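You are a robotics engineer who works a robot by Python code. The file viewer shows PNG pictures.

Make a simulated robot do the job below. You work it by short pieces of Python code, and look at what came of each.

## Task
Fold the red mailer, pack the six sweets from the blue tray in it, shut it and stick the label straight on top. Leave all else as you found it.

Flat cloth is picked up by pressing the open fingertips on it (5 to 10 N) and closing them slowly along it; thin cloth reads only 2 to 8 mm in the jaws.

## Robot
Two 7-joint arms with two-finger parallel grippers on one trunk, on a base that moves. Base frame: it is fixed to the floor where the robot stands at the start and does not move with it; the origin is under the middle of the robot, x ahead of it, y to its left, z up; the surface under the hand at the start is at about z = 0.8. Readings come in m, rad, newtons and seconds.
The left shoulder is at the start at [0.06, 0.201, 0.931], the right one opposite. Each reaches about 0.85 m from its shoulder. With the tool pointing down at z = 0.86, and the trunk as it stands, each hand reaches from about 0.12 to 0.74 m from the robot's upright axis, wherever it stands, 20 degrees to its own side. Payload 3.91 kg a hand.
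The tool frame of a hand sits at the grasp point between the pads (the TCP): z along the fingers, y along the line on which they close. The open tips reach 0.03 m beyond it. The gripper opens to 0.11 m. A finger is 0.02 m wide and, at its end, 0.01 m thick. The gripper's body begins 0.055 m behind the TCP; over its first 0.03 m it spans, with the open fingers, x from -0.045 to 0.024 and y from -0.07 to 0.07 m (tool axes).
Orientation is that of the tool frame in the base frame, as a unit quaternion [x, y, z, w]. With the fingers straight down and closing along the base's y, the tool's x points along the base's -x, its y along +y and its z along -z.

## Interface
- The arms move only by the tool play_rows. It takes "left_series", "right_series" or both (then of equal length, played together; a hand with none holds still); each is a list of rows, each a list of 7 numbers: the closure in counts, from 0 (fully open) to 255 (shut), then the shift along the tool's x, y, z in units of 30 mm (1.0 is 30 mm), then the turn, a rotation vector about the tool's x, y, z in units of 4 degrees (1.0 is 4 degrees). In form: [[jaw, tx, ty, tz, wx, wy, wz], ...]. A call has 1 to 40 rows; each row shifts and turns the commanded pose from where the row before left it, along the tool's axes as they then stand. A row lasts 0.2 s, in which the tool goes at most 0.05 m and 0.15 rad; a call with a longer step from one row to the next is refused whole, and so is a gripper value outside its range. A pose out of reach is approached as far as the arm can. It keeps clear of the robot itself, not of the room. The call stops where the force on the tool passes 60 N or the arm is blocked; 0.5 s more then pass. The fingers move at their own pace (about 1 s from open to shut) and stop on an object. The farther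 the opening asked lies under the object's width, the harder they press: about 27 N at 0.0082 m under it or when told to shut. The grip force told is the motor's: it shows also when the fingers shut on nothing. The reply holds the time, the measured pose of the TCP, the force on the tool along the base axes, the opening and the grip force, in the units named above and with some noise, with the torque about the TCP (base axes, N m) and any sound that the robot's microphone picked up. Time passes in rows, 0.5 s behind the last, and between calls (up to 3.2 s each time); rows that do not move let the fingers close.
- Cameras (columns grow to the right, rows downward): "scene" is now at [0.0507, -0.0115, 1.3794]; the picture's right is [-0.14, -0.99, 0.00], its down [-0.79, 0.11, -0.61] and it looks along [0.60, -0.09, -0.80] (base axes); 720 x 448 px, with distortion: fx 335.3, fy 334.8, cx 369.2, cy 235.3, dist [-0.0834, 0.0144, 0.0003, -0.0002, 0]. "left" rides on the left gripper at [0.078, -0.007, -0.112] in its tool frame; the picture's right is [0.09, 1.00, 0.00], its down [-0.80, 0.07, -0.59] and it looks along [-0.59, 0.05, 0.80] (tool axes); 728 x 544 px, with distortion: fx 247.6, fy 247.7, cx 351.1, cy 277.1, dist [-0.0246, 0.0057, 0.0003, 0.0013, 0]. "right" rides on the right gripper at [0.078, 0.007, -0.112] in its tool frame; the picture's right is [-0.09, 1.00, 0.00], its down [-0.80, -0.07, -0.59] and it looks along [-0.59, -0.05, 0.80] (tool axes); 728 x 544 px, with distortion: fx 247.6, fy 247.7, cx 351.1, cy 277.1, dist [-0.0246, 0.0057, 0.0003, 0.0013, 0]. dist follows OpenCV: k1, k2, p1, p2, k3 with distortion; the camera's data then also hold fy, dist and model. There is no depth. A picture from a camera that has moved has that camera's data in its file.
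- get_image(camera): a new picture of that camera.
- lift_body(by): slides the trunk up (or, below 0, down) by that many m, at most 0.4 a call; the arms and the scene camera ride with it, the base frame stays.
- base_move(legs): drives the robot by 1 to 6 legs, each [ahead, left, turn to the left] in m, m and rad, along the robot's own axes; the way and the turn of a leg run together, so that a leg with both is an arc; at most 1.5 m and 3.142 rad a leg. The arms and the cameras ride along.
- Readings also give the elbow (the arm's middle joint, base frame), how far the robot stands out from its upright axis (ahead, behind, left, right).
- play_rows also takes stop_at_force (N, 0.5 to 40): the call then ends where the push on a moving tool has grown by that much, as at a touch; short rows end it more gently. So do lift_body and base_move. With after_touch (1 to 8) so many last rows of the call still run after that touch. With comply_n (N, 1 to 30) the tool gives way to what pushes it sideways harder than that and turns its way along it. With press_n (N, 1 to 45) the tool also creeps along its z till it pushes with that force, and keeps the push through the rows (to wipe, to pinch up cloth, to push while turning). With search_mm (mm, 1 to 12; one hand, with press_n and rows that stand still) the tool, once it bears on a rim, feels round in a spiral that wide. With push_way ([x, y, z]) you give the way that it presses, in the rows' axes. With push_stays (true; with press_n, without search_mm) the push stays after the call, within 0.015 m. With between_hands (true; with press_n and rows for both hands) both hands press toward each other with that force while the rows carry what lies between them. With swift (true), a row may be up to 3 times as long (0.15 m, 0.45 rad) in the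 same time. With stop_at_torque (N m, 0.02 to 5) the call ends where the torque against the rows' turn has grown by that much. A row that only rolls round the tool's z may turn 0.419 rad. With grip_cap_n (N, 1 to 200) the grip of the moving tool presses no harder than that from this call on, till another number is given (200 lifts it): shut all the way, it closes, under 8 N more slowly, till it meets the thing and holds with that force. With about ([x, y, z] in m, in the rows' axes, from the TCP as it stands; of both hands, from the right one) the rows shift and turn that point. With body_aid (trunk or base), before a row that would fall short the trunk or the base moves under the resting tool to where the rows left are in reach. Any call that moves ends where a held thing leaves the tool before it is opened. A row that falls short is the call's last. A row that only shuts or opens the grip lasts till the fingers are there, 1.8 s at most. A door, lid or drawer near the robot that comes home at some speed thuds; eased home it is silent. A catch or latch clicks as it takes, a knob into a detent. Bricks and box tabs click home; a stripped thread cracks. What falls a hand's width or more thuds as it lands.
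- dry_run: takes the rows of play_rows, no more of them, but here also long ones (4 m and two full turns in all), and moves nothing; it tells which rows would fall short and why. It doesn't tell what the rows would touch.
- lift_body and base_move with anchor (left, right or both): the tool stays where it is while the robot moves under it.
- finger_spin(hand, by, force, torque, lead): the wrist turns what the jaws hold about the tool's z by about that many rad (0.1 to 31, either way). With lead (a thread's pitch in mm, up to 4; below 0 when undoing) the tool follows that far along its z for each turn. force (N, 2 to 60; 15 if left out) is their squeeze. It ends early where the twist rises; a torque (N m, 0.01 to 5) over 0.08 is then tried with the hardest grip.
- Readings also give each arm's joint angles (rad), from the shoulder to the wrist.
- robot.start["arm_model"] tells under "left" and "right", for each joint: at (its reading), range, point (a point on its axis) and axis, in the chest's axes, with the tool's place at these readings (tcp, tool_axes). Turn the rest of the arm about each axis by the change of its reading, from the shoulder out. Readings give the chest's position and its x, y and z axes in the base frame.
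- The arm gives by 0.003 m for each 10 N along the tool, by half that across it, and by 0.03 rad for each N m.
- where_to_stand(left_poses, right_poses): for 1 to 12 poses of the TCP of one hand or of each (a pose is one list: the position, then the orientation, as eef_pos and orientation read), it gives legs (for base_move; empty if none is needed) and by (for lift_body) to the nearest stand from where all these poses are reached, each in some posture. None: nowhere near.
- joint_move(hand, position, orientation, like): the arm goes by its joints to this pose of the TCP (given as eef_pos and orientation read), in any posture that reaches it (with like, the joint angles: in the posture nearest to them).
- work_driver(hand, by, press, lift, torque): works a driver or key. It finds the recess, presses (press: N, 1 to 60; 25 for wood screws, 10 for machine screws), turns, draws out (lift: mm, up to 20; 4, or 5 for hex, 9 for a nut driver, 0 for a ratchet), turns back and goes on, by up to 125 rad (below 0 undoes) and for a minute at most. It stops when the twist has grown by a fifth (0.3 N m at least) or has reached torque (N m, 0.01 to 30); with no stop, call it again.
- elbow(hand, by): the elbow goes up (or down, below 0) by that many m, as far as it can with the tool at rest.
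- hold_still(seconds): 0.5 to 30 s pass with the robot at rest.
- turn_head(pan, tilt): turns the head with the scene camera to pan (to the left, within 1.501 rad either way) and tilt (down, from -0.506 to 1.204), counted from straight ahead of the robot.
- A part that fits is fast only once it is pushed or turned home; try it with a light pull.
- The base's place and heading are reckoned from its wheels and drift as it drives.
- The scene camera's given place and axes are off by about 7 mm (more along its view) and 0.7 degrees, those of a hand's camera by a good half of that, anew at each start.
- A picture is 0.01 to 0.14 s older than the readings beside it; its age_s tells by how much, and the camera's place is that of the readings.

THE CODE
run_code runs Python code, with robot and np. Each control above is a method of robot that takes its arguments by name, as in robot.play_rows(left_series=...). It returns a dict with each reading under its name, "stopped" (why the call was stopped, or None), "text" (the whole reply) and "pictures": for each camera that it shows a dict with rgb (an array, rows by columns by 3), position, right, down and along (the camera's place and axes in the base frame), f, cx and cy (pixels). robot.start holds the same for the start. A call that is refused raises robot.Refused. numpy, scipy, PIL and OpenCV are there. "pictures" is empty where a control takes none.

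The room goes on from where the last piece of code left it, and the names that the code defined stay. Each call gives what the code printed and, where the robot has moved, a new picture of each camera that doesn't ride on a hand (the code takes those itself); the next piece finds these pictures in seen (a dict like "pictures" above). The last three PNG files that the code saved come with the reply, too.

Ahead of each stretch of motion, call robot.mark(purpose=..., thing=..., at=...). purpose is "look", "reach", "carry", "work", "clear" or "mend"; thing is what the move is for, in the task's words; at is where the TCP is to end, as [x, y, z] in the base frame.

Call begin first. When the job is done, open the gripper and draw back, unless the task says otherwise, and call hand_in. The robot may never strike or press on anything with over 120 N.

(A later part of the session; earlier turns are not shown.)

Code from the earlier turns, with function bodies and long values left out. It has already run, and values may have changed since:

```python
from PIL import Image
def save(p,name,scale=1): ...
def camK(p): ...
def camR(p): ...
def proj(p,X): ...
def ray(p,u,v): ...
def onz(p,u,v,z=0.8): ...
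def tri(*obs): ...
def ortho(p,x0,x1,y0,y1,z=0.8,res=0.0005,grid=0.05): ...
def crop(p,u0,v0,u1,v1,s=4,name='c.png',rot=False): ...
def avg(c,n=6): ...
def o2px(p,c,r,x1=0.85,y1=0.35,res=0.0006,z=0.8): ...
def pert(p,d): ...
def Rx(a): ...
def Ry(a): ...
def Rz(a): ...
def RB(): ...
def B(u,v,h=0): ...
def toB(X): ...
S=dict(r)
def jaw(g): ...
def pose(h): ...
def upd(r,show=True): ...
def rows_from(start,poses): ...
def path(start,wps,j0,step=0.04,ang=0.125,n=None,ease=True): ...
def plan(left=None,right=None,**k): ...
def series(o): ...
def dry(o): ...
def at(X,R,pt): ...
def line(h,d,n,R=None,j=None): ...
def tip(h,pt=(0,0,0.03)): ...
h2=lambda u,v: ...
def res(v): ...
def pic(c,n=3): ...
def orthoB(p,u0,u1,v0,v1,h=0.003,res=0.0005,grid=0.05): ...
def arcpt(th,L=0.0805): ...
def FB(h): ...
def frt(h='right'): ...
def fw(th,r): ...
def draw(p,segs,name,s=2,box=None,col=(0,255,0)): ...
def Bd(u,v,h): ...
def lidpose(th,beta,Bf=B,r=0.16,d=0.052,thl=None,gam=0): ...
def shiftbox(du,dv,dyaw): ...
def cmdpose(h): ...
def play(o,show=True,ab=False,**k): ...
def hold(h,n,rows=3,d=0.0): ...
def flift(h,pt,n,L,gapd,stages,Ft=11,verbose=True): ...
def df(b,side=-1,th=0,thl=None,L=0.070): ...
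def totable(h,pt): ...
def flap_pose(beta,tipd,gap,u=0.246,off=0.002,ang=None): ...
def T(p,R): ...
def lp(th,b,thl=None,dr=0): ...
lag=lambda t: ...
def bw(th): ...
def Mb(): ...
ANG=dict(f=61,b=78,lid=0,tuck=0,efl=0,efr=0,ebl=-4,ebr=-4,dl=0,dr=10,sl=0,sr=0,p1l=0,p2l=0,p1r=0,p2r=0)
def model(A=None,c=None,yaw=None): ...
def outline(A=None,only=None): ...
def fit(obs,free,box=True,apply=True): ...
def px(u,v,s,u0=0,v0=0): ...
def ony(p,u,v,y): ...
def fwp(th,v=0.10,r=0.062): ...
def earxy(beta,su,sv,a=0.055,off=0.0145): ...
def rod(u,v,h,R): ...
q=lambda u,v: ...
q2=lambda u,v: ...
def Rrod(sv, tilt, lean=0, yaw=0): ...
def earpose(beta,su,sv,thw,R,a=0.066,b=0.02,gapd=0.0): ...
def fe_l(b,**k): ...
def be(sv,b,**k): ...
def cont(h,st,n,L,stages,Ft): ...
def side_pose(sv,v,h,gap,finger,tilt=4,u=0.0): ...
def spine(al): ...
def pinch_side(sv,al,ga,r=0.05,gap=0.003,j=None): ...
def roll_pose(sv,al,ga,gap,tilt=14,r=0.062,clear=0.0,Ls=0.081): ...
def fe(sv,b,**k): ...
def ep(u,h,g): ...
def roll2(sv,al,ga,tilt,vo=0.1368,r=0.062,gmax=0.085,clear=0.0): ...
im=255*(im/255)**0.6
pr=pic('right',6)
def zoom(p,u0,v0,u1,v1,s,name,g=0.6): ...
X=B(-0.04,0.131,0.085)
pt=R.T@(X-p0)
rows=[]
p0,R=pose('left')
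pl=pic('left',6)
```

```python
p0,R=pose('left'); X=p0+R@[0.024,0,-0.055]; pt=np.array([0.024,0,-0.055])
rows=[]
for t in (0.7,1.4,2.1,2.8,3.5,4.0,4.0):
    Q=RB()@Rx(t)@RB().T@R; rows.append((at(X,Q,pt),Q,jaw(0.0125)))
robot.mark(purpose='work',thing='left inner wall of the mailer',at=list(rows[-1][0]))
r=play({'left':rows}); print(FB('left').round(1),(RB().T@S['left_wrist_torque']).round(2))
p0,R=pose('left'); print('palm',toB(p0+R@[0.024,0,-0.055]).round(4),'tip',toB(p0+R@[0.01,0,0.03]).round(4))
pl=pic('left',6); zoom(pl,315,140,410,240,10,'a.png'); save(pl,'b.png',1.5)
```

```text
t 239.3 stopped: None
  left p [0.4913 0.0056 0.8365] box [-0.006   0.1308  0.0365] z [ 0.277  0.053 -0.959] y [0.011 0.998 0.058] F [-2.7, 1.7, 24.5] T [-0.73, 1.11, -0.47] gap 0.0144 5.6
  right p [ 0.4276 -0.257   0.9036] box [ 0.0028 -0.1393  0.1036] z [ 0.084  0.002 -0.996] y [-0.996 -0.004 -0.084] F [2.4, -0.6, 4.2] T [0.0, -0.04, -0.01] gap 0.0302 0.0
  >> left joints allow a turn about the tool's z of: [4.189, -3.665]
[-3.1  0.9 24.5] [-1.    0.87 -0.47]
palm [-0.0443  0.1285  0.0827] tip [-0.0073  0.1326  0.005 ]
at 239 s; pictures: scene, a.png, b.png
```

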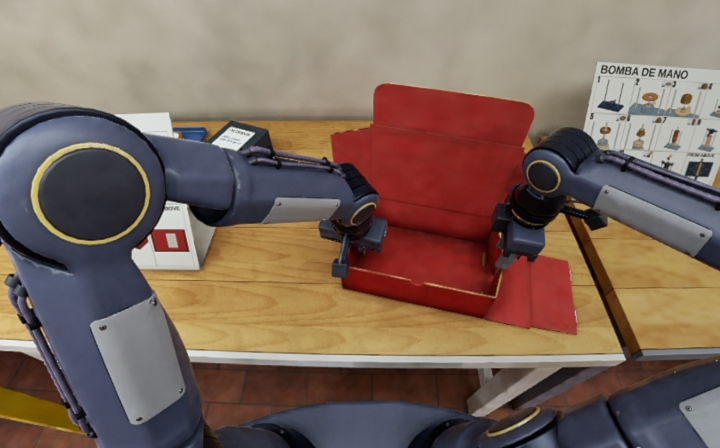

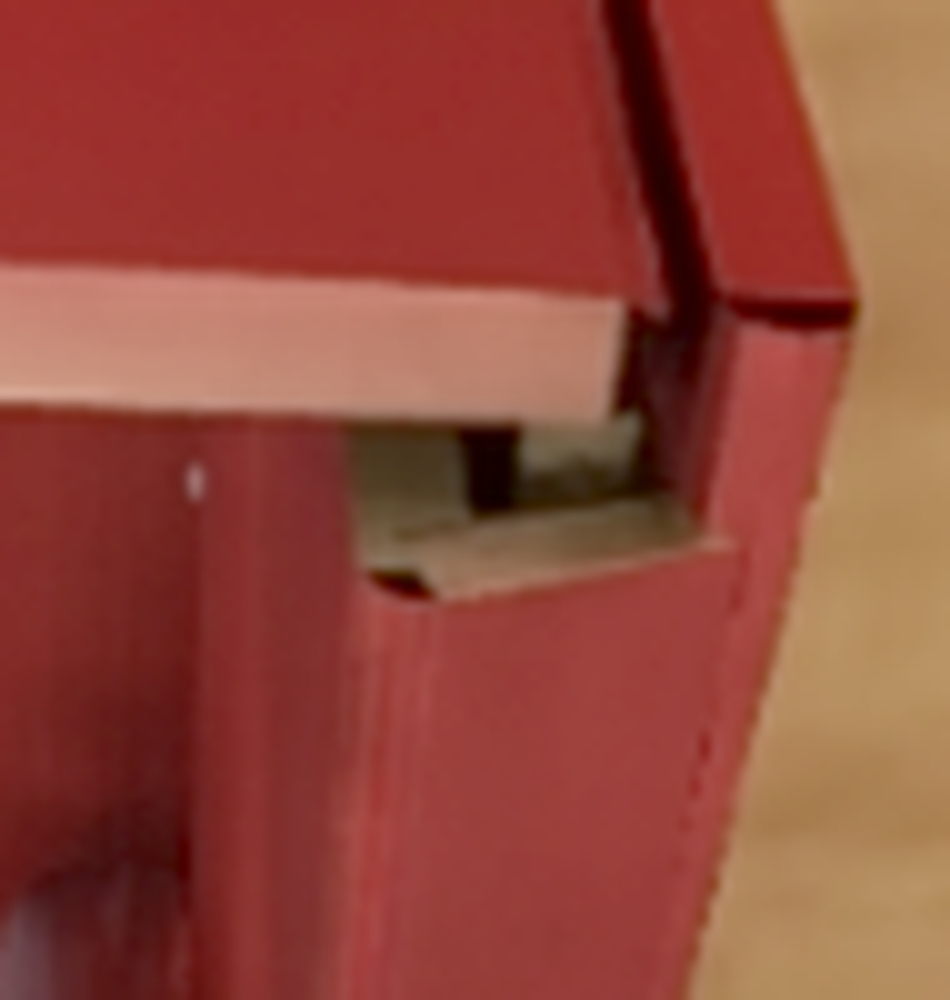

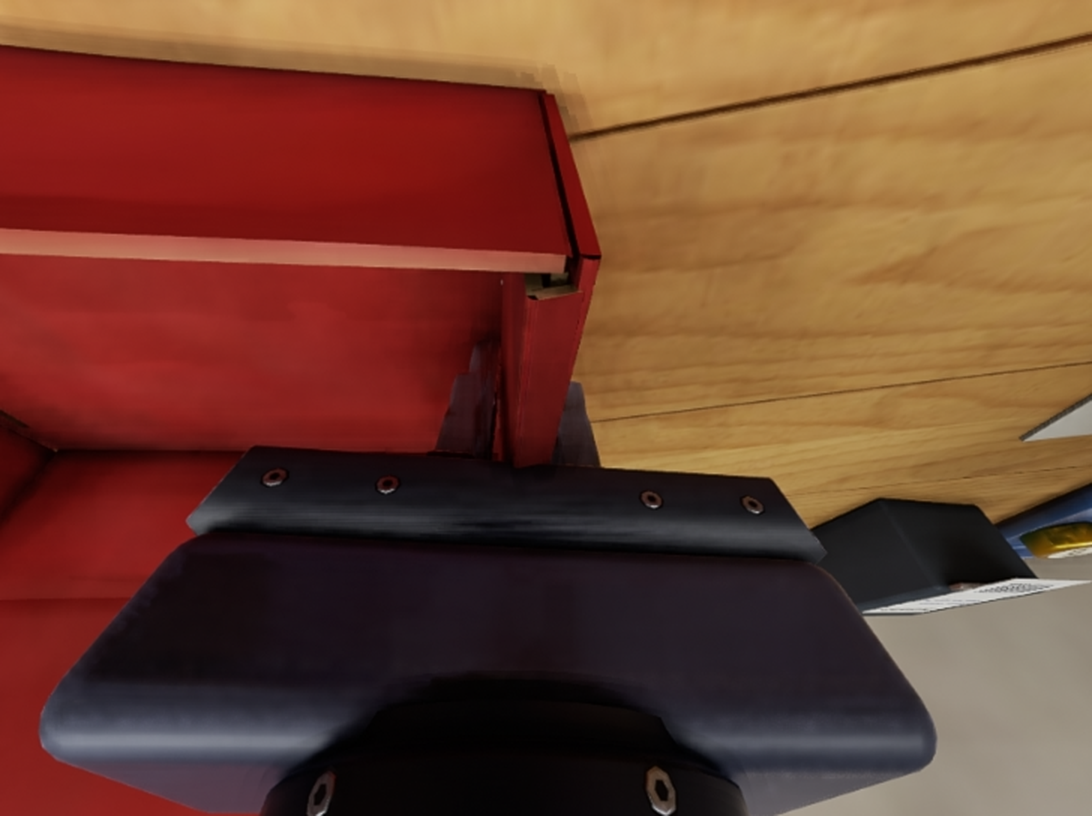

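```python
pl=pic('left',12)
zoom(pl,345,50,385,90,20,'a.png'); zoom(pl,320,170,360,235,16,'b.png',0.5)
print(toB(pl['position']))
print('white',toB(onz(pl,334,187.8,0.8035)).round(4))
print('corner',toB(onz(pl,368.7,64,0.801)).round(4))
# front wall foot line and right slot for the yaw
for uv in [(5,31),(180,44),(355,60)]: print(toB(onz(pl,*uv,0.801)).round(4))
zoom(pl,0,255,60,320,14,'c.png',0.5)
```

```text
[-0.1099742   0.12611126  0.12412   ]
white [-0.0323  0.1265  0.0035]
corner [-0.0858  0.1388  0.001 ]
[-0.0867  0.0107  0.001 ]
[-0.0874  0.0691  0.001 ]
[-0.0866  0.1334  0.001 ]
at 239 s; pictures: a.png, b.png, c.png
```

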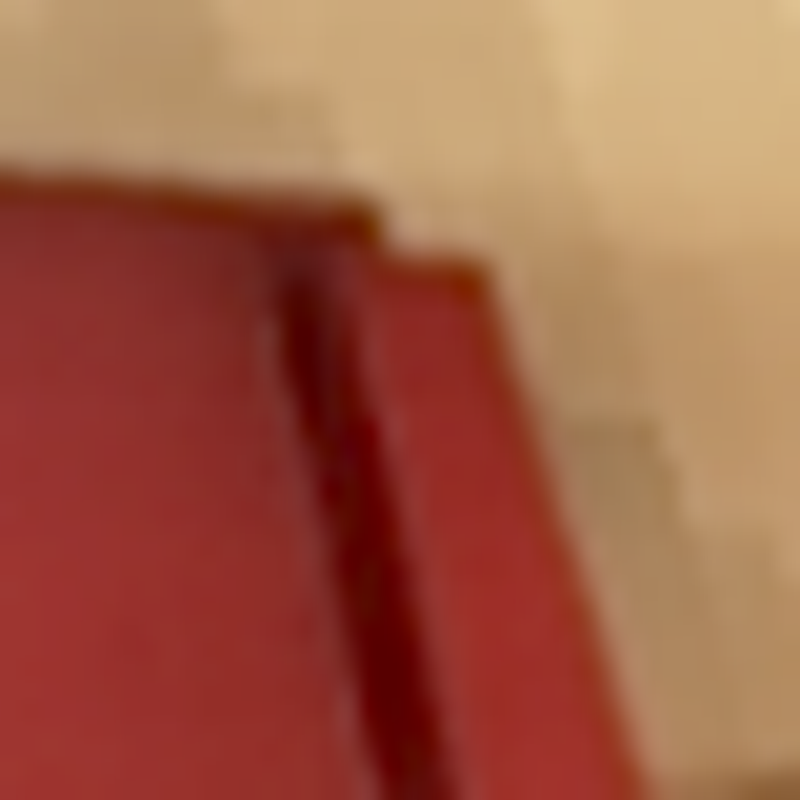

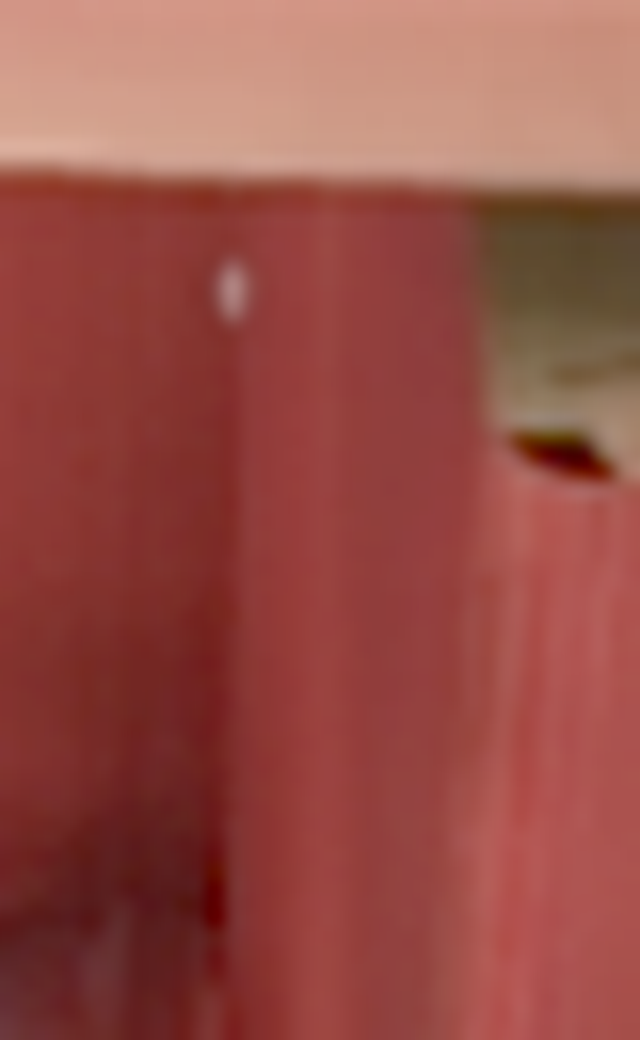

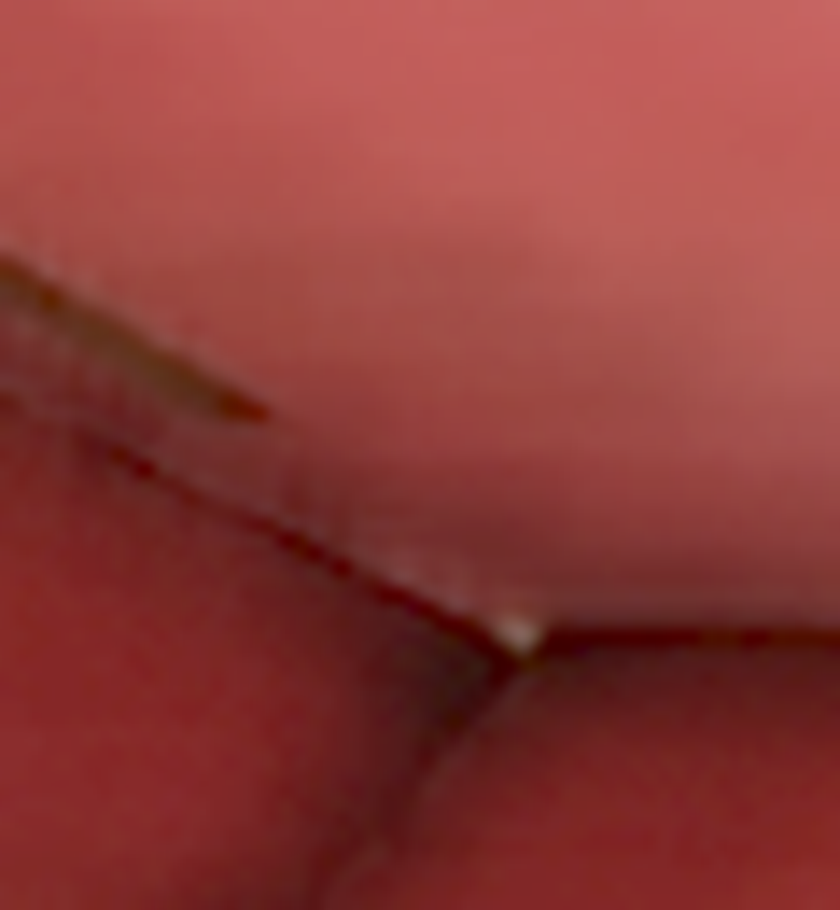

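```python
p0,R=pose('left'); X=p0+R@[0.024,0,-0.055]; pt=np.array([0.024,0,-0.055])
rows=[]
for t,dv in ((-1.5,0.001),(-3,0.002),(-3.6,0.002),(-3.6,0.002),(-3.6,0.002)):
    Q=RB()@Rx(t)@RB().T@R; rows.append((at(X+RB()@[0,dv,0],Q,pt),Q,255))
robot.mark(purpose='work',thing='left inner wall of the mailer',at=list(rows[-1][0]))
def st_():
    p0,R=pose('left'); print(FB('left').round(1),(RB().T@S['left_wrist_torque']).round(2),'palm',toB(p0+R@[0.024,0,-0.055]).round(4),'tip',toB(p0+R@[0.01,0,0.03]).round(4))
r=play({'left':rows},grip_cap_n=200); st_()
pl=pic('left',6); zoom(pl,315,140,410,240,10,'a.png')
```

```text
t 240.4 stopped: None
  left p [0.4915 0.006  0.8367] box [-0.0059  0.1312  0.0367] z [ 0.278  0.013 -0.96 ] y [-0.007  1.     0.011] F [-1.0, 2.6, 24.5] T [-0.33, 1.24, 0.02] gap 0.0089 27.0
  right p [ 0.4275 -0.257   0.9036] box [ 0.0027 -0.1393  0.1036] z [ 0.084  0.002 -0.996] y [-0.996 -0.004 -0.084] F [1.5, -0.7, 3.6] T [-0.05, -0.04, 0.03] gap 0.0302 0.0
  >> left joints allow a turn about the tool's z of: [4.189, -3.665]
[-1.7  2.2 24.5] [-0.65  1.11  0.02] palm [-0.0443  0.1304  0.0828] tip [-0.0072  0.1316  0.0051]
at 240 s; pictures: scene, a.png
```

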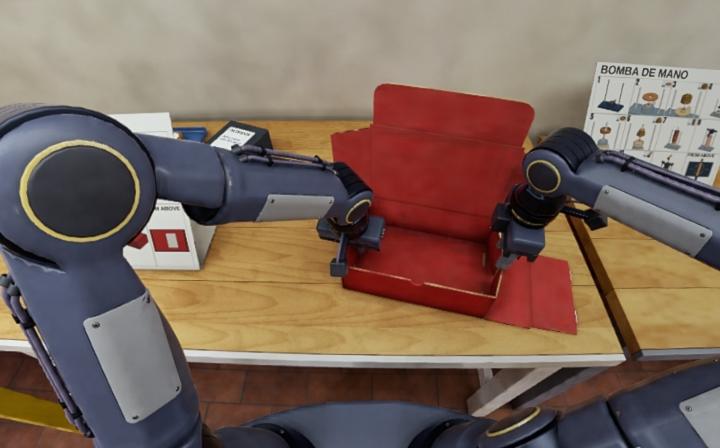

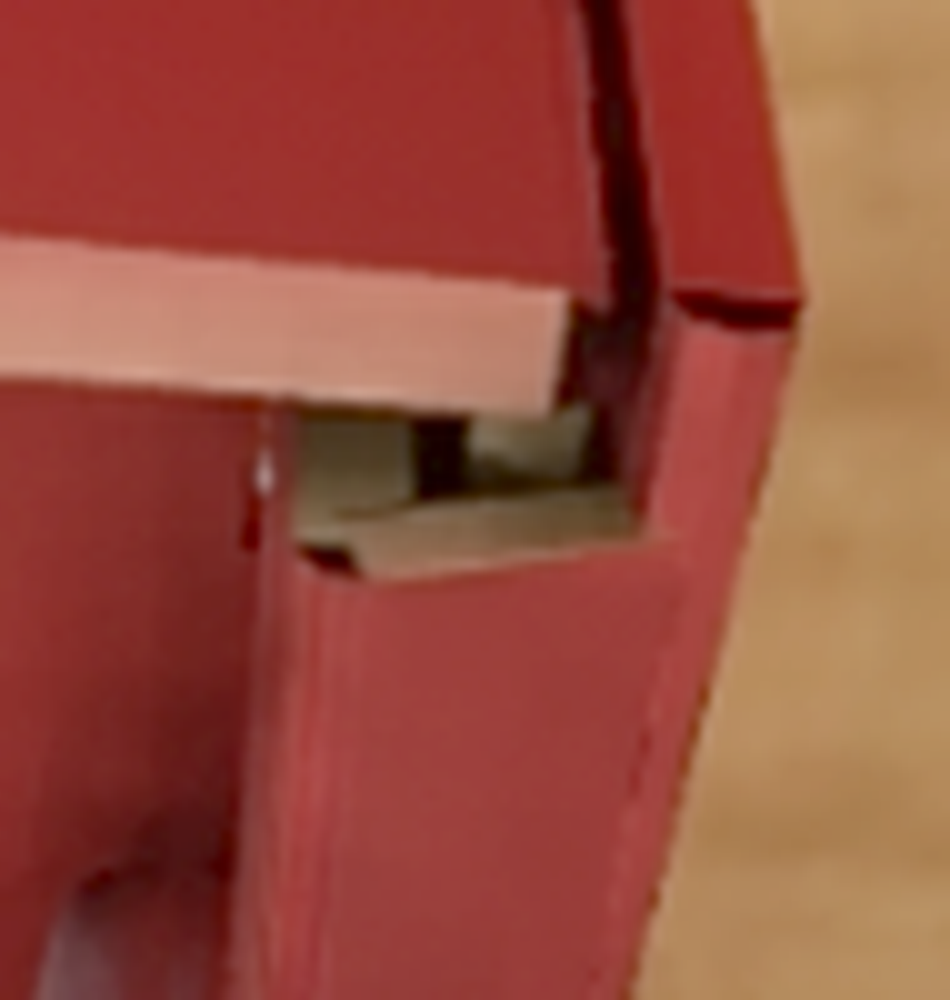

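```python
p0,R=pose('left'); X=p0+R@[0.024,0,-0.055]; pt=np.array([0.024,0,-0.055])
rows=[]
for t,dz in ((0,0),(0,0),(2,0),(4,0.001),(5,0.003),(5,0.005),(5,0.005),(5,0.005)):
    Q=RB()@Ry(-t)@RB().T@R; rows.append((at(X-[0,0,dz],Q,pt),Q,255))
robot.mark(purpose='work',thing='left inner wall of the mailer',at=list(rows[-1][0]))
r=play({'left':rows},grip_cap_n=4); st_()
pl=pic('left',6); zoom(pl,315,150,410,270,9,'a.png')
```

```text
t 242.1 stopped: None
  left p [0.4945 0.006  0.8373] box [-0.003   0.132   0.0373] z [ 0.347  0.016 -0.938] y [-0.006  1.     0.015] F [-1.6, 1.6, 33.7] T [0.14, 1.51, 0.03] gap 0.0096 5.4
  right p [ 0.4274 -0.257   0.9035] box [ 0.0026 -0.1394  0.1035] z [ 0.082  0.003 -0.997] y [-0.997 -0.002 -0.082] F [2.4, -1.7, 4.0] T [-0.01, -0.07, 0.02] gap 0.0301 0.1
  >> left joints allow a turn about the tool's z of: [4.189, -3.665]
  >> heard: click, click
[-2.   1.1 33.7] [-0.27  1.49  0.03] palm [-0.0446  0.1311  0.0805] tip [-0.002   0.1325  0.0057]
at 242 s; pictures: scene, a.png
```

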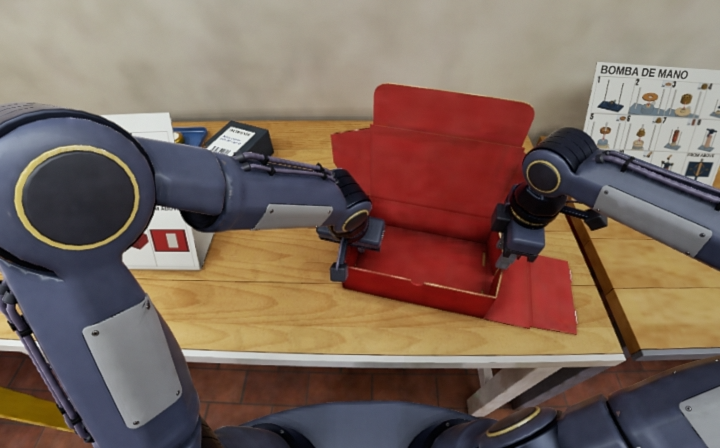

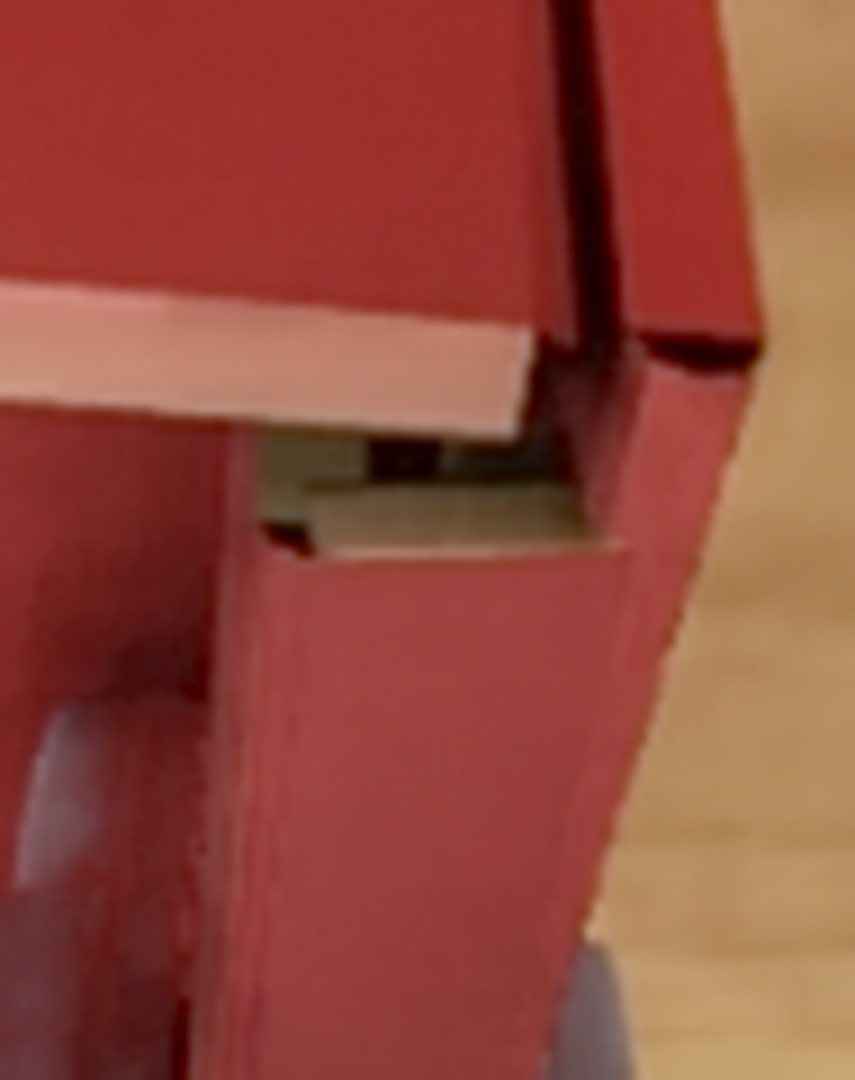

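```python
ANG.update(sl=90,p1l=90,p2l=90,efl=90,ebl=90)
ps=pic('scene',4); pr=pic('right',4)
A=None
draw(ps,outline(A,['f','sr','pr','ir','base','efr','ebr']),'a.png',5,(330,220,600,350))
draw(pr,outline(A,['sr','pr','ir','base','efr','ebr']),'b.png',3,(180,20,560,330))
```

```text
at 242 s; pictures: a.png, b.png
```

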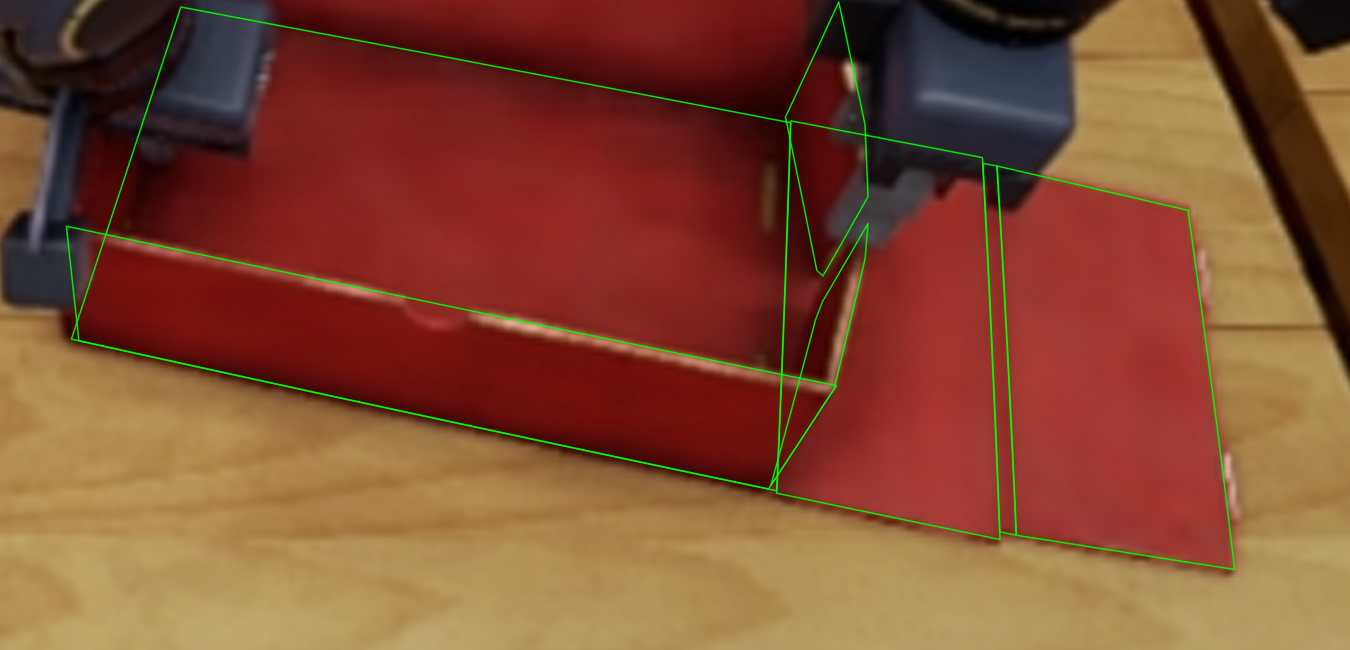

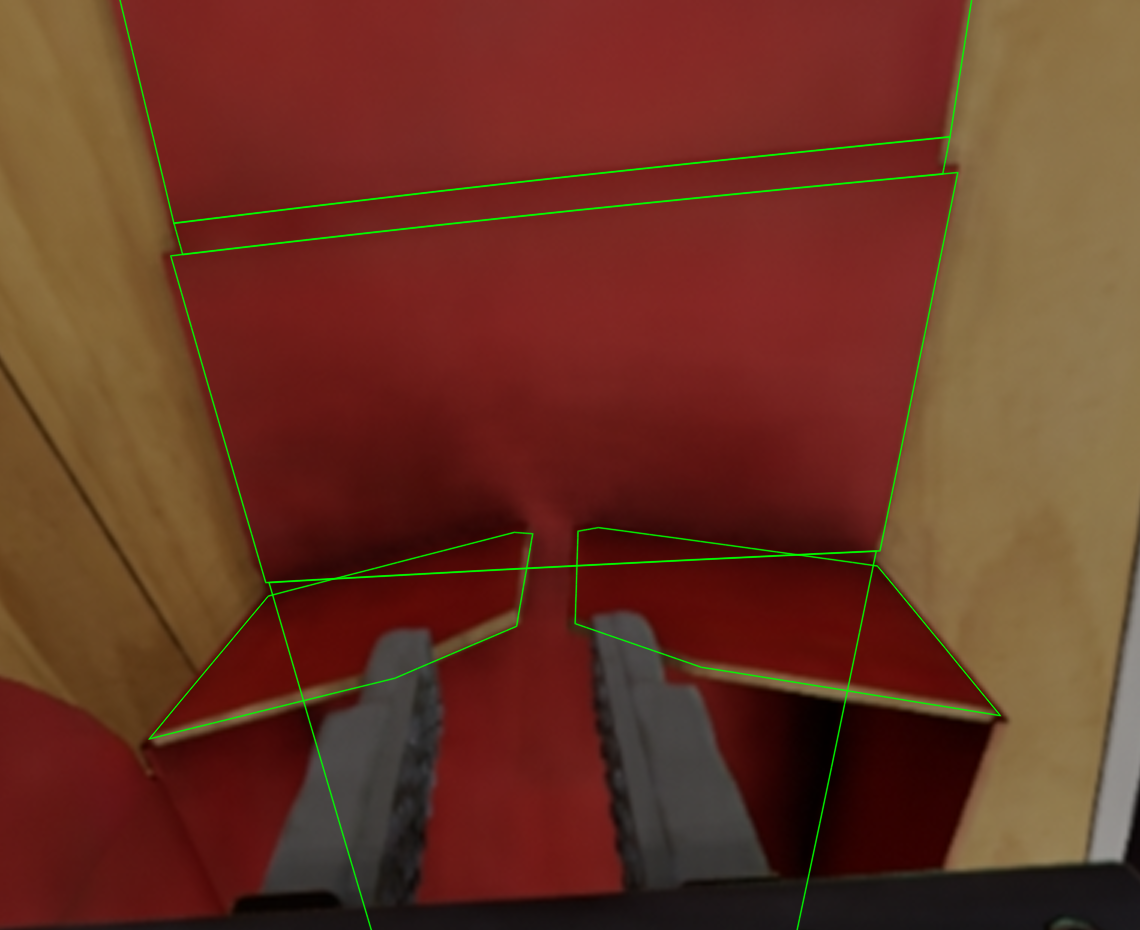

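```python
p0,Rr=pose('right')
w=[(p0+RB()@[0,-0.01,0.018],Rr,jaw(0.04)),side_pose(-1,0.285,0.055,0.07,'o',tilt=4),side_pose(-1,0.307,0.008,0.07,'o',tilt=4)]
# most of the turn is done by the second waypoint
o=plan(right=w,step=0.035); n=len(o['right'])
pL,RL=pose('left'); o['left']=[(pL+[0,0,0.005*min(1,(i+1)/3)],RL,255) for i in range(n)]
print(n); dry(o)
robot.mark(purpose='reach',thing='right side flap of the mailer',at=list(o['right'][-1][0]))
play(o,grip_cap_n=200)
pr=pic('right',4)
draw(pr,outline(None,['sr','pr','ir','base','efr','ebr','f']),'a.png',2)
ptR=[0,-0.035,0.03]; print(tip('right',ptR))
```

```text
17
every row is in reach
t 246.2 stopped: None
  left p [0.4944 0.0056 0.8376] box [-0.003   0.1316  0.0376] z [ 0.348  0.009 -0.937] y [0.003 1.    0.01 ] F [-3.2, 1.3, 22.9] T [0.1, 1.4, -0.06] gap 0.009 27.4
  right p [ 0.3878 -0.3847  0.8384] box [-0.0014 -0.273   0.0384] z [-0.003  0.07  -0.998] y [0.003 0.998 0.07 ] F [0.0, -0.3, 0.3] T [0.01, 0.0, 0.03] gap 0.0703 0.2
  >> left joints allow a turn about the tool's z of: [4.189, -3.665]
  >> right joints allow a turn about the tool's z of: [2.967, -3.665]
[-0.00157341 -0.30580631  0.00601958]
at 246 s; pictures: scene, a.png
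```

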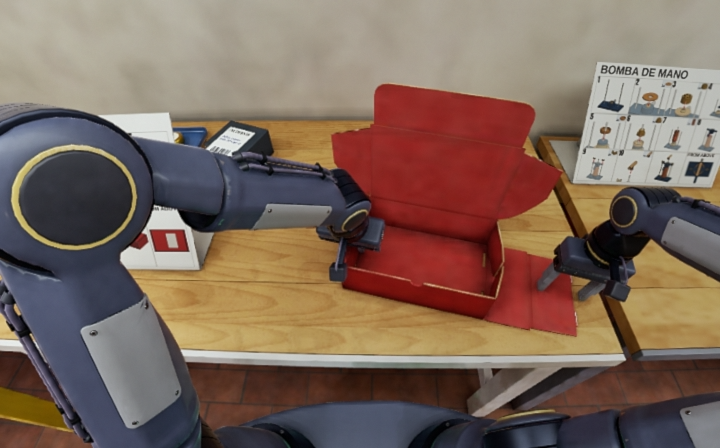

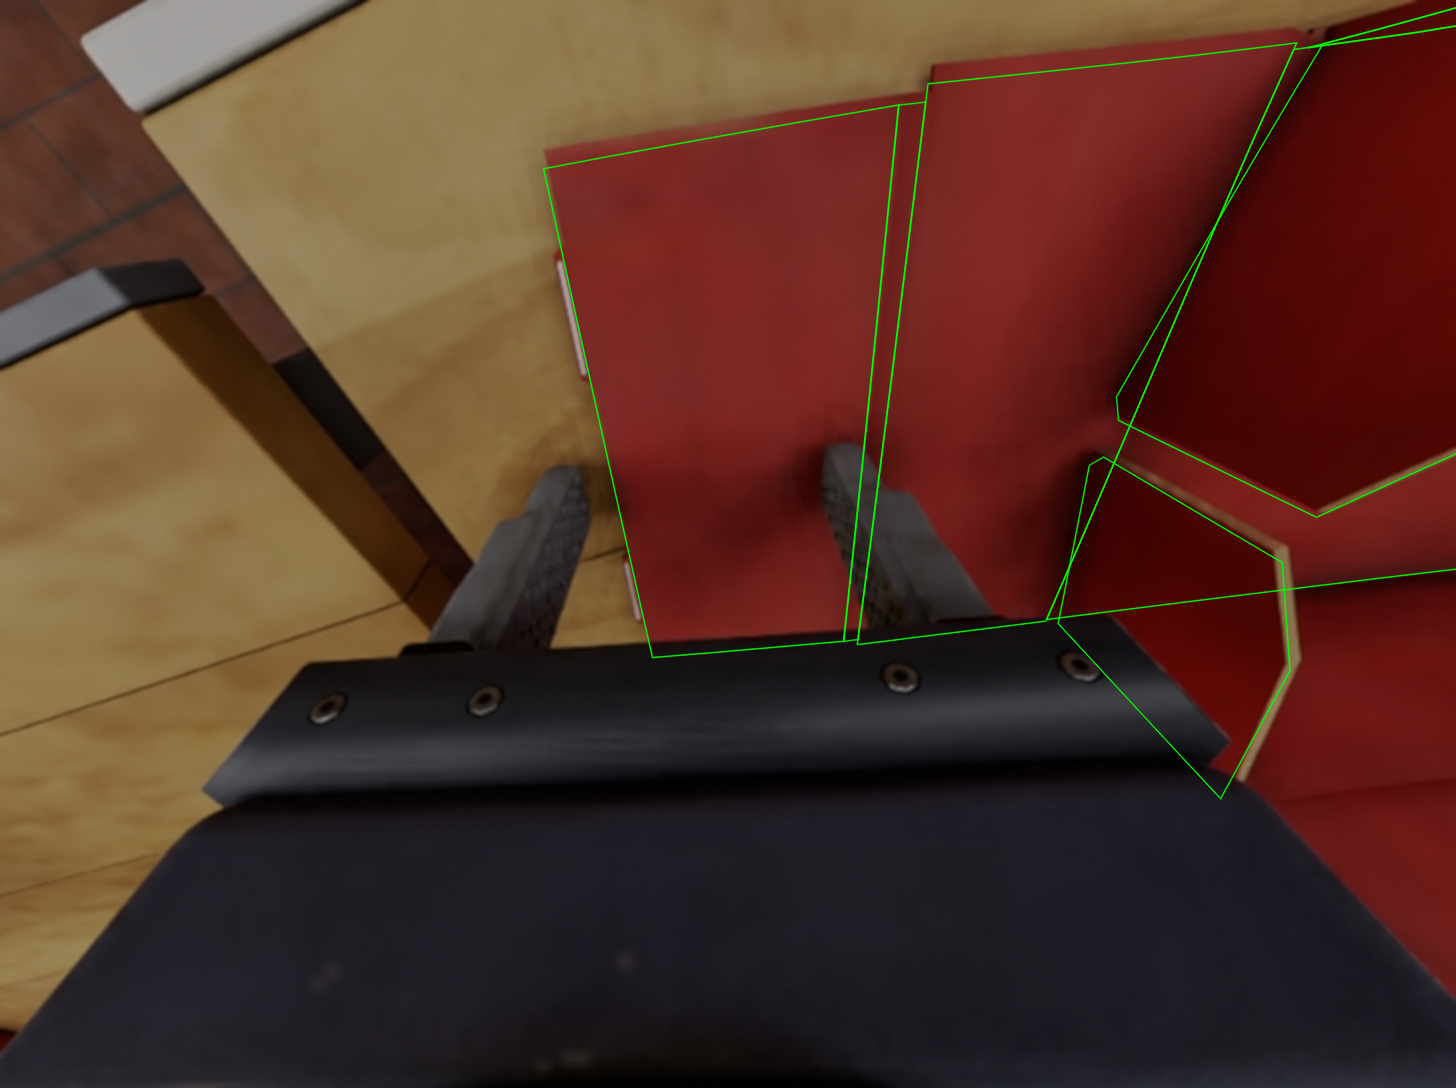

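```python
robot.mark(purpose='work',thing='right side wall of the mailer',at=list(side_pose(-1,0.25,0.075,0.07,'o')[0]))
totable('right',ptR); print(FB('left').round(1))
g=-0.2995-tip('right',ptR)[1]; print(g)
stR,ok=flift('right',ptR,[0,1,0],0.085,g,[(6,3),(14,3),(24,4)],Ft=10)
print(ok,FB('left').round(1),toB(pose('left')[0]).round(4))
pr=pic('right',2); save(pr,'a.png',1.5)
```

```text
>> stopped in row 9 (right hand): the force on the tool changed by as much as was asked; the commanded pose now lies on the row's line, as far along as the tool got
table [ 0.0013 -0.3057  0.0005]
[0.1 1.5 3.6]
0.006199982723021136
seat [-0.0003 -0.2981  0.0007] [-0.9 -6.5  4.9]
6 [ 0.0012 -0.2954  0.0064] [4.091 5.208 0.874 0.083]
14 [-0.0016 -0.2938  0.0222] [15.028  7.554  0.372  0.084]
24 [ 0.0003 -0.289   0.0355] [24.776  8.013  2.156  0.084]
True [-1.4  8.5  4.5] [-0.0032  0.1333  0.0384]
at 253 s; pictures: scene, a.png
```

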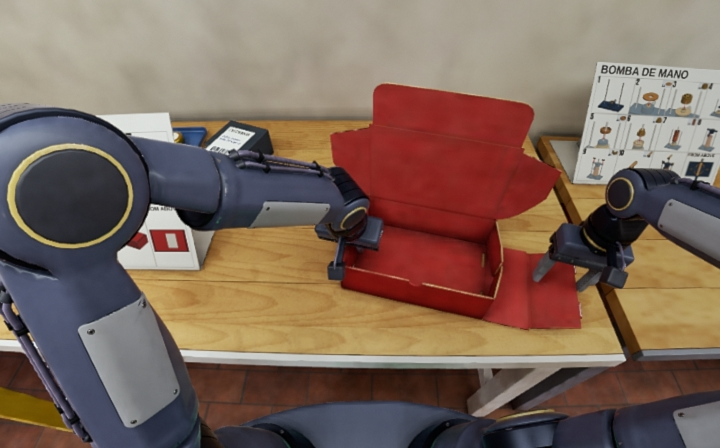

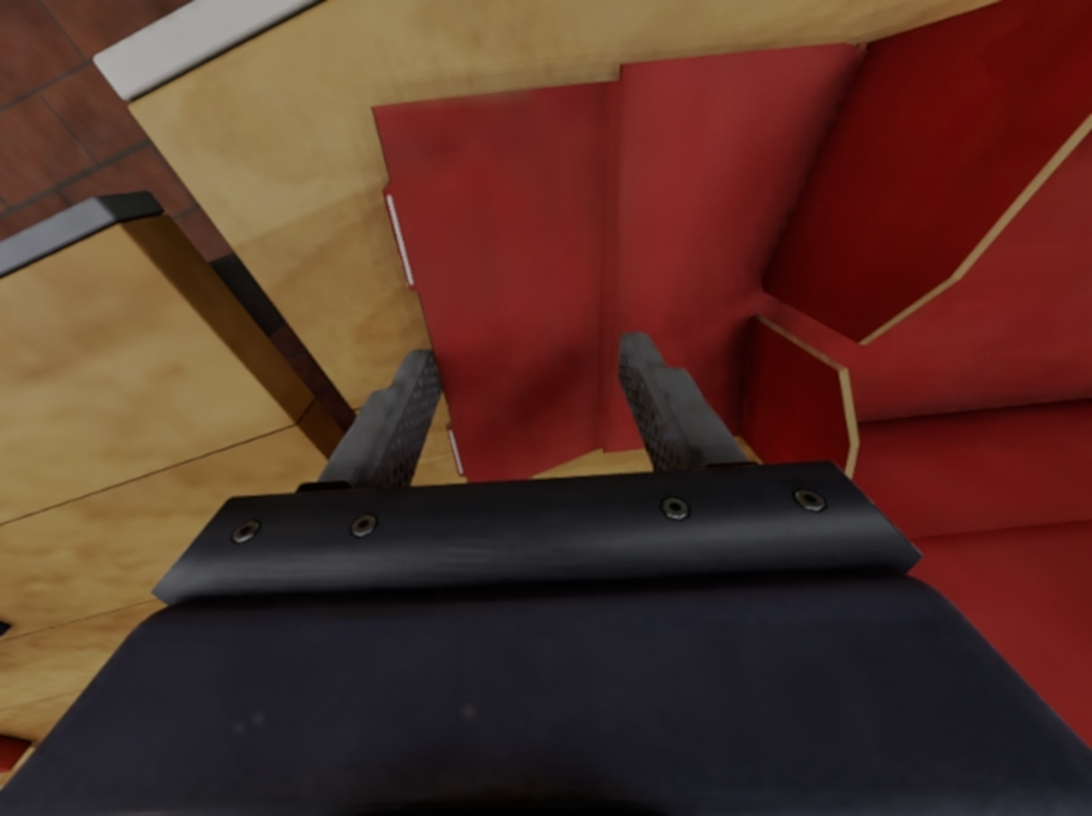

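```python
ok=cont('right',stR,[0,1,0],0.085,[(45,6),(66,6)],6)
print(ok,FB('right').round(1),FB('left').round(1))
pr=pic('right',3)
draw(pr,outline(dict(p1r=33,p2r=33),['sr','pr','ir','efr','ebr']),'a.png',2)
```

```text
45 [ 2.000e-04 -2.673e-01  5.910e-02] [ 4.7226e+01 -2.4000e-02  4.1600e-01  8.0000e-02]
False [ 0.1 -0.3 -0.3] [0.4 2.1 3.2]
at 255 s; pictures: scene, a.png
```

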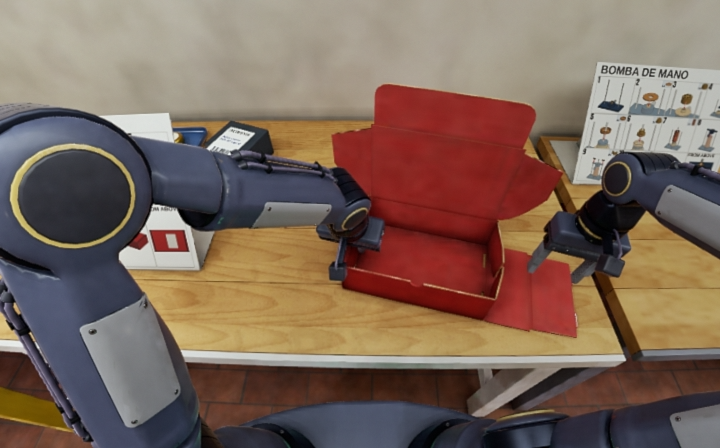

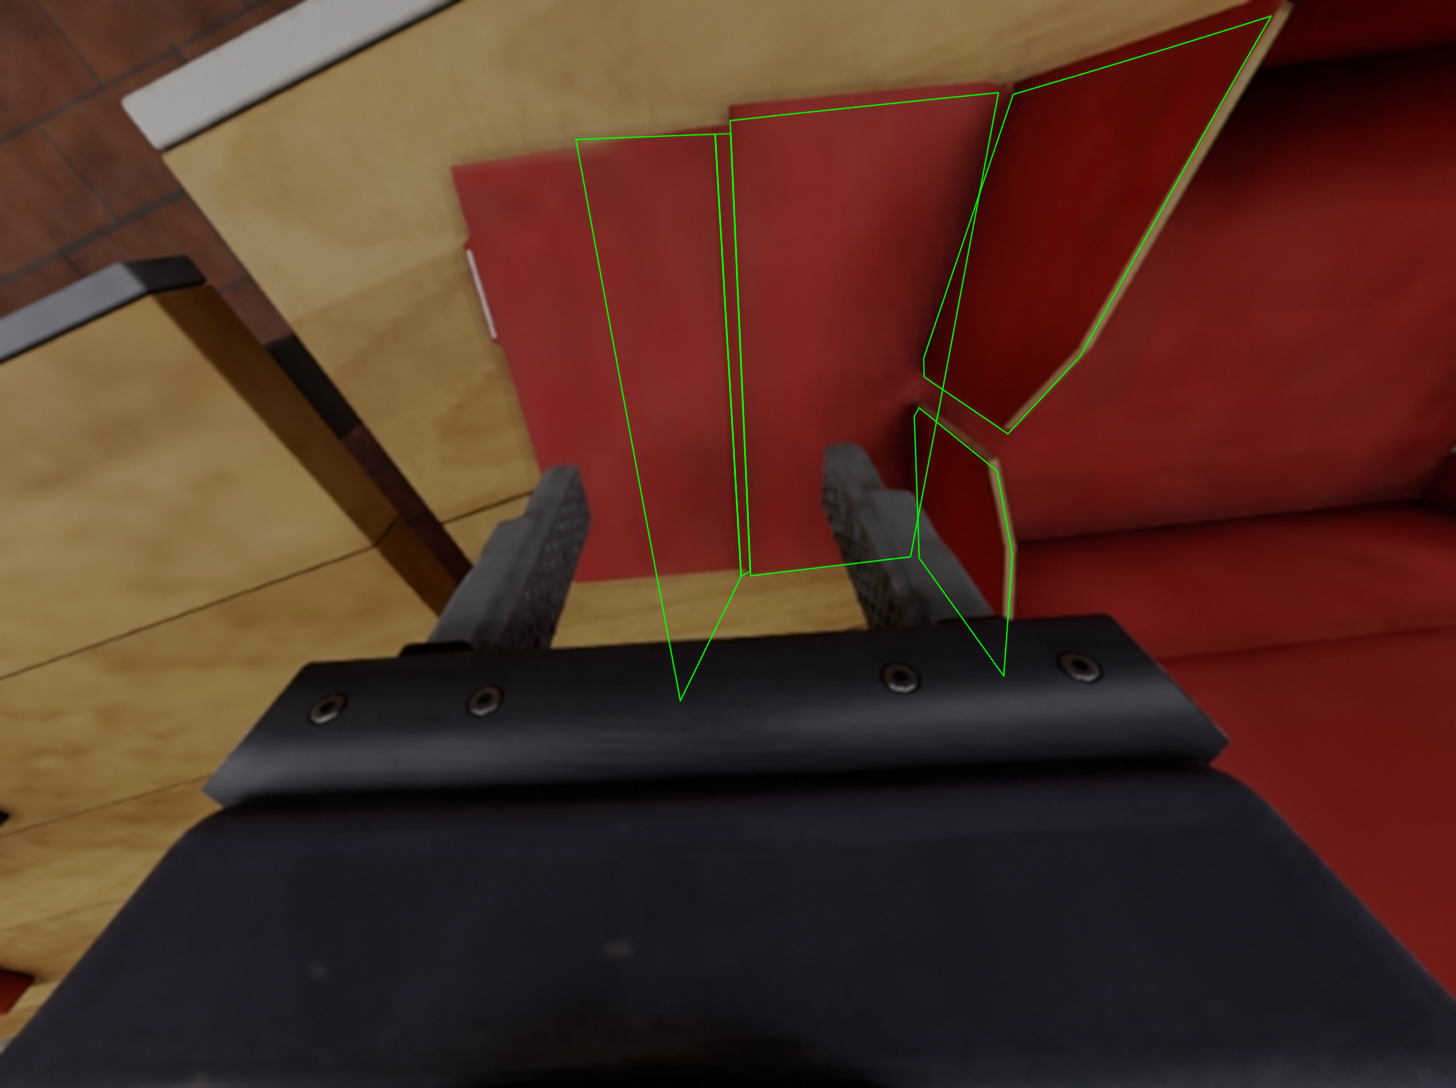

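```python
ps=pic('scene',4)
draw(pr,outline(dict(p1r=0,p2r=0),['sr','pr','ir']),'a.png',3,(200,30,540,320))
draw(ps,outline(dict(p1r=0,p2r=0),['sr','pr','ir']),'b.png',8,(470,240,610,350))
print(tri((pr,*px(453,168,2)),(ps,576.5,336.5)), toB(tri((pr,*px(453,168,2)),(ps,576.5,336.5))[0]))
```

```text
(array([ 0.30101522, -0.38849219,  0.79962274]), [array([-0.9, -0.3]), array([-0.3, -0.1])]) [-0.08399487 -0.2998525  -0.00037726]
at 255 s; pictures: a.png, b.png
```

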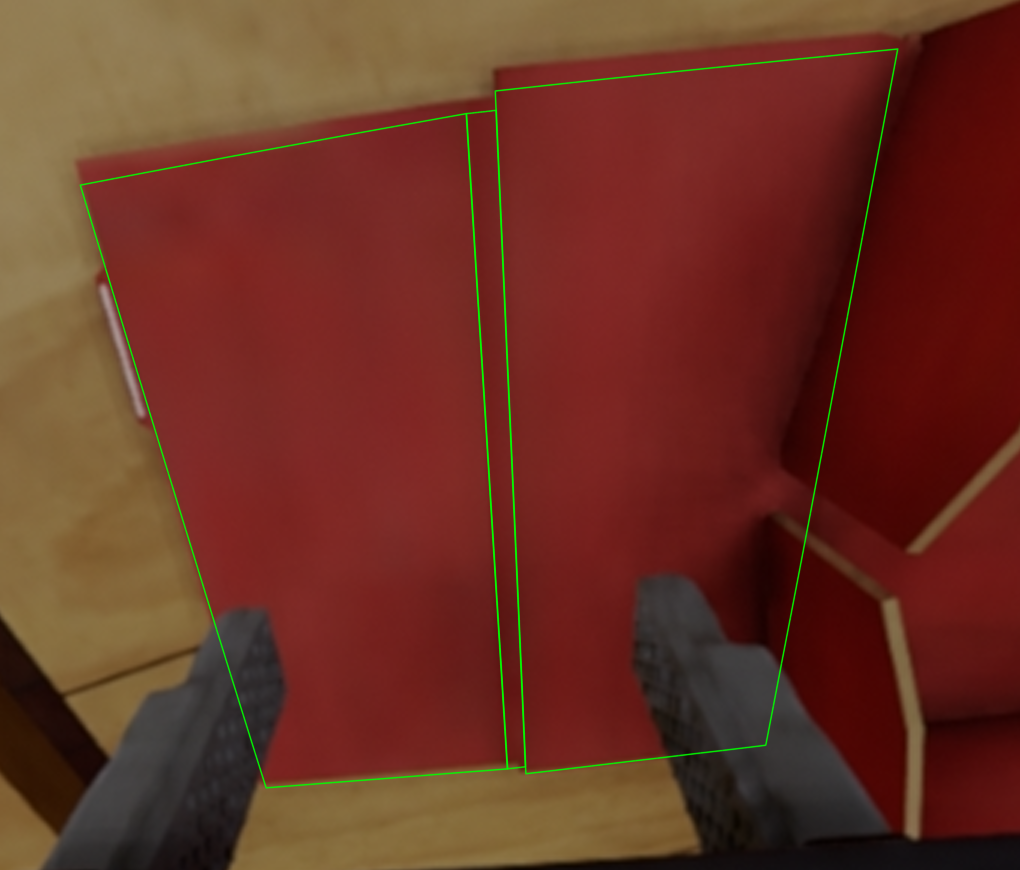

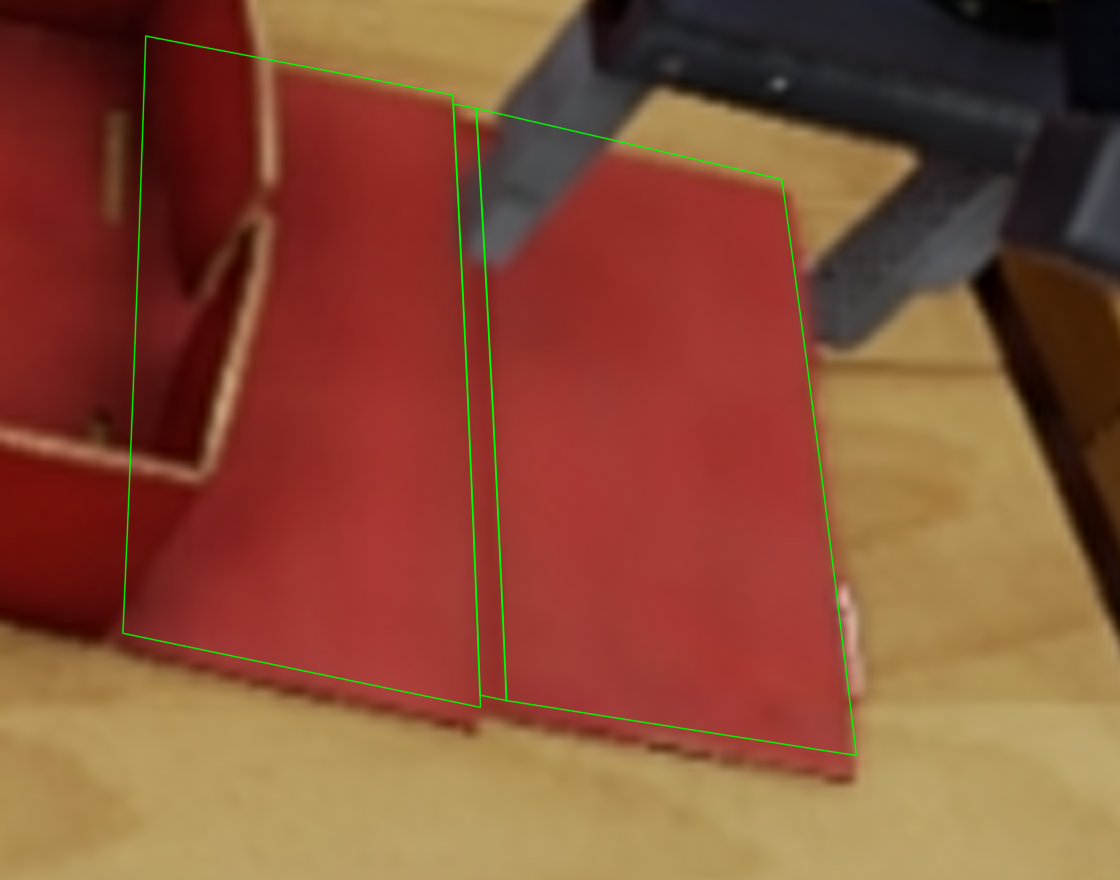

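```python
shiftbox(-0.001,0.001,-0.4)
w=[side_pose(-1,0.298,0.035,0.07,'o',tilt=4),side_pose(-1,0.306,0.006,0.07,'o',tilt=4)]
robot.mark(purpose='mend',thing='right side wall of the mailer',at=list(w[-1][0]))
play(plan(right=w,step=0.025),show=False)
totable('right',ptR)
g=-0.3005-tip('right',ptR)[1]; print(g)
robot.mark(purpose='work',thing='right side wall of the mailer',at=list(side_pose(-1,0.25,0.075,0.07,'o')[0]))
stR,ok=flift('right',ptR,[0,1,0],0.082,g,[(7,3),(17,3),(29,4)],Ft=12)
if ok: ok=cont('right',stR,[0,1,0],0.082,[(42,4),(55,4),(67,4)],11)
print(ok,FB('right').round(1),FB('left').round(1))
pr=pic('right',3)
draw(pr,outline(dict(p1r=33,p2r=34),['sr','pr','ir','efr','ebr']),'a.png',2)
```

```text
{'c': array([ 0.46142116, -0.12077908,  0.8       ]), 'yaw': np.float64(-15.90646781949382)}
  >> stopped in row 6 (right hand): the force on the tool changed by as much as was asked; the commanded pose now lies on the row's line, as far along as the tool got
table [-0.0011 -0.3074  0.0008]
0.006946651204388643
seat [-0.0007 -0.2988 -0.0006] [ 0.5 -8.1  4.5]
7 [-0.0008 -0.2945  0.0102] [7.105 7.655 1.559 0.078]
17 [-0.0009 -0.2928  0.0237] [17.008  8.814  1.755  0.079]
29 [-0.0003 -0.2851  0.0402] [30.192  8.955  1.624  0.079]
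42 [-2.000e-04 -2.729e-01  5.520e-02] [44.288  7.683  2.884  0.078]
55 [-0.0007 -0.2593  0.0623] [55.469  2.802  2.307  0.075]
67 [ 2.000e-04 -2.433e-01  6.950e-02] [69.001  1.545  1.791  0.074]
True [ 0.9 -2.2  0.8] [ 0.2  3.5 -0.1]
at 266 s; pictures: scene, a.png
```

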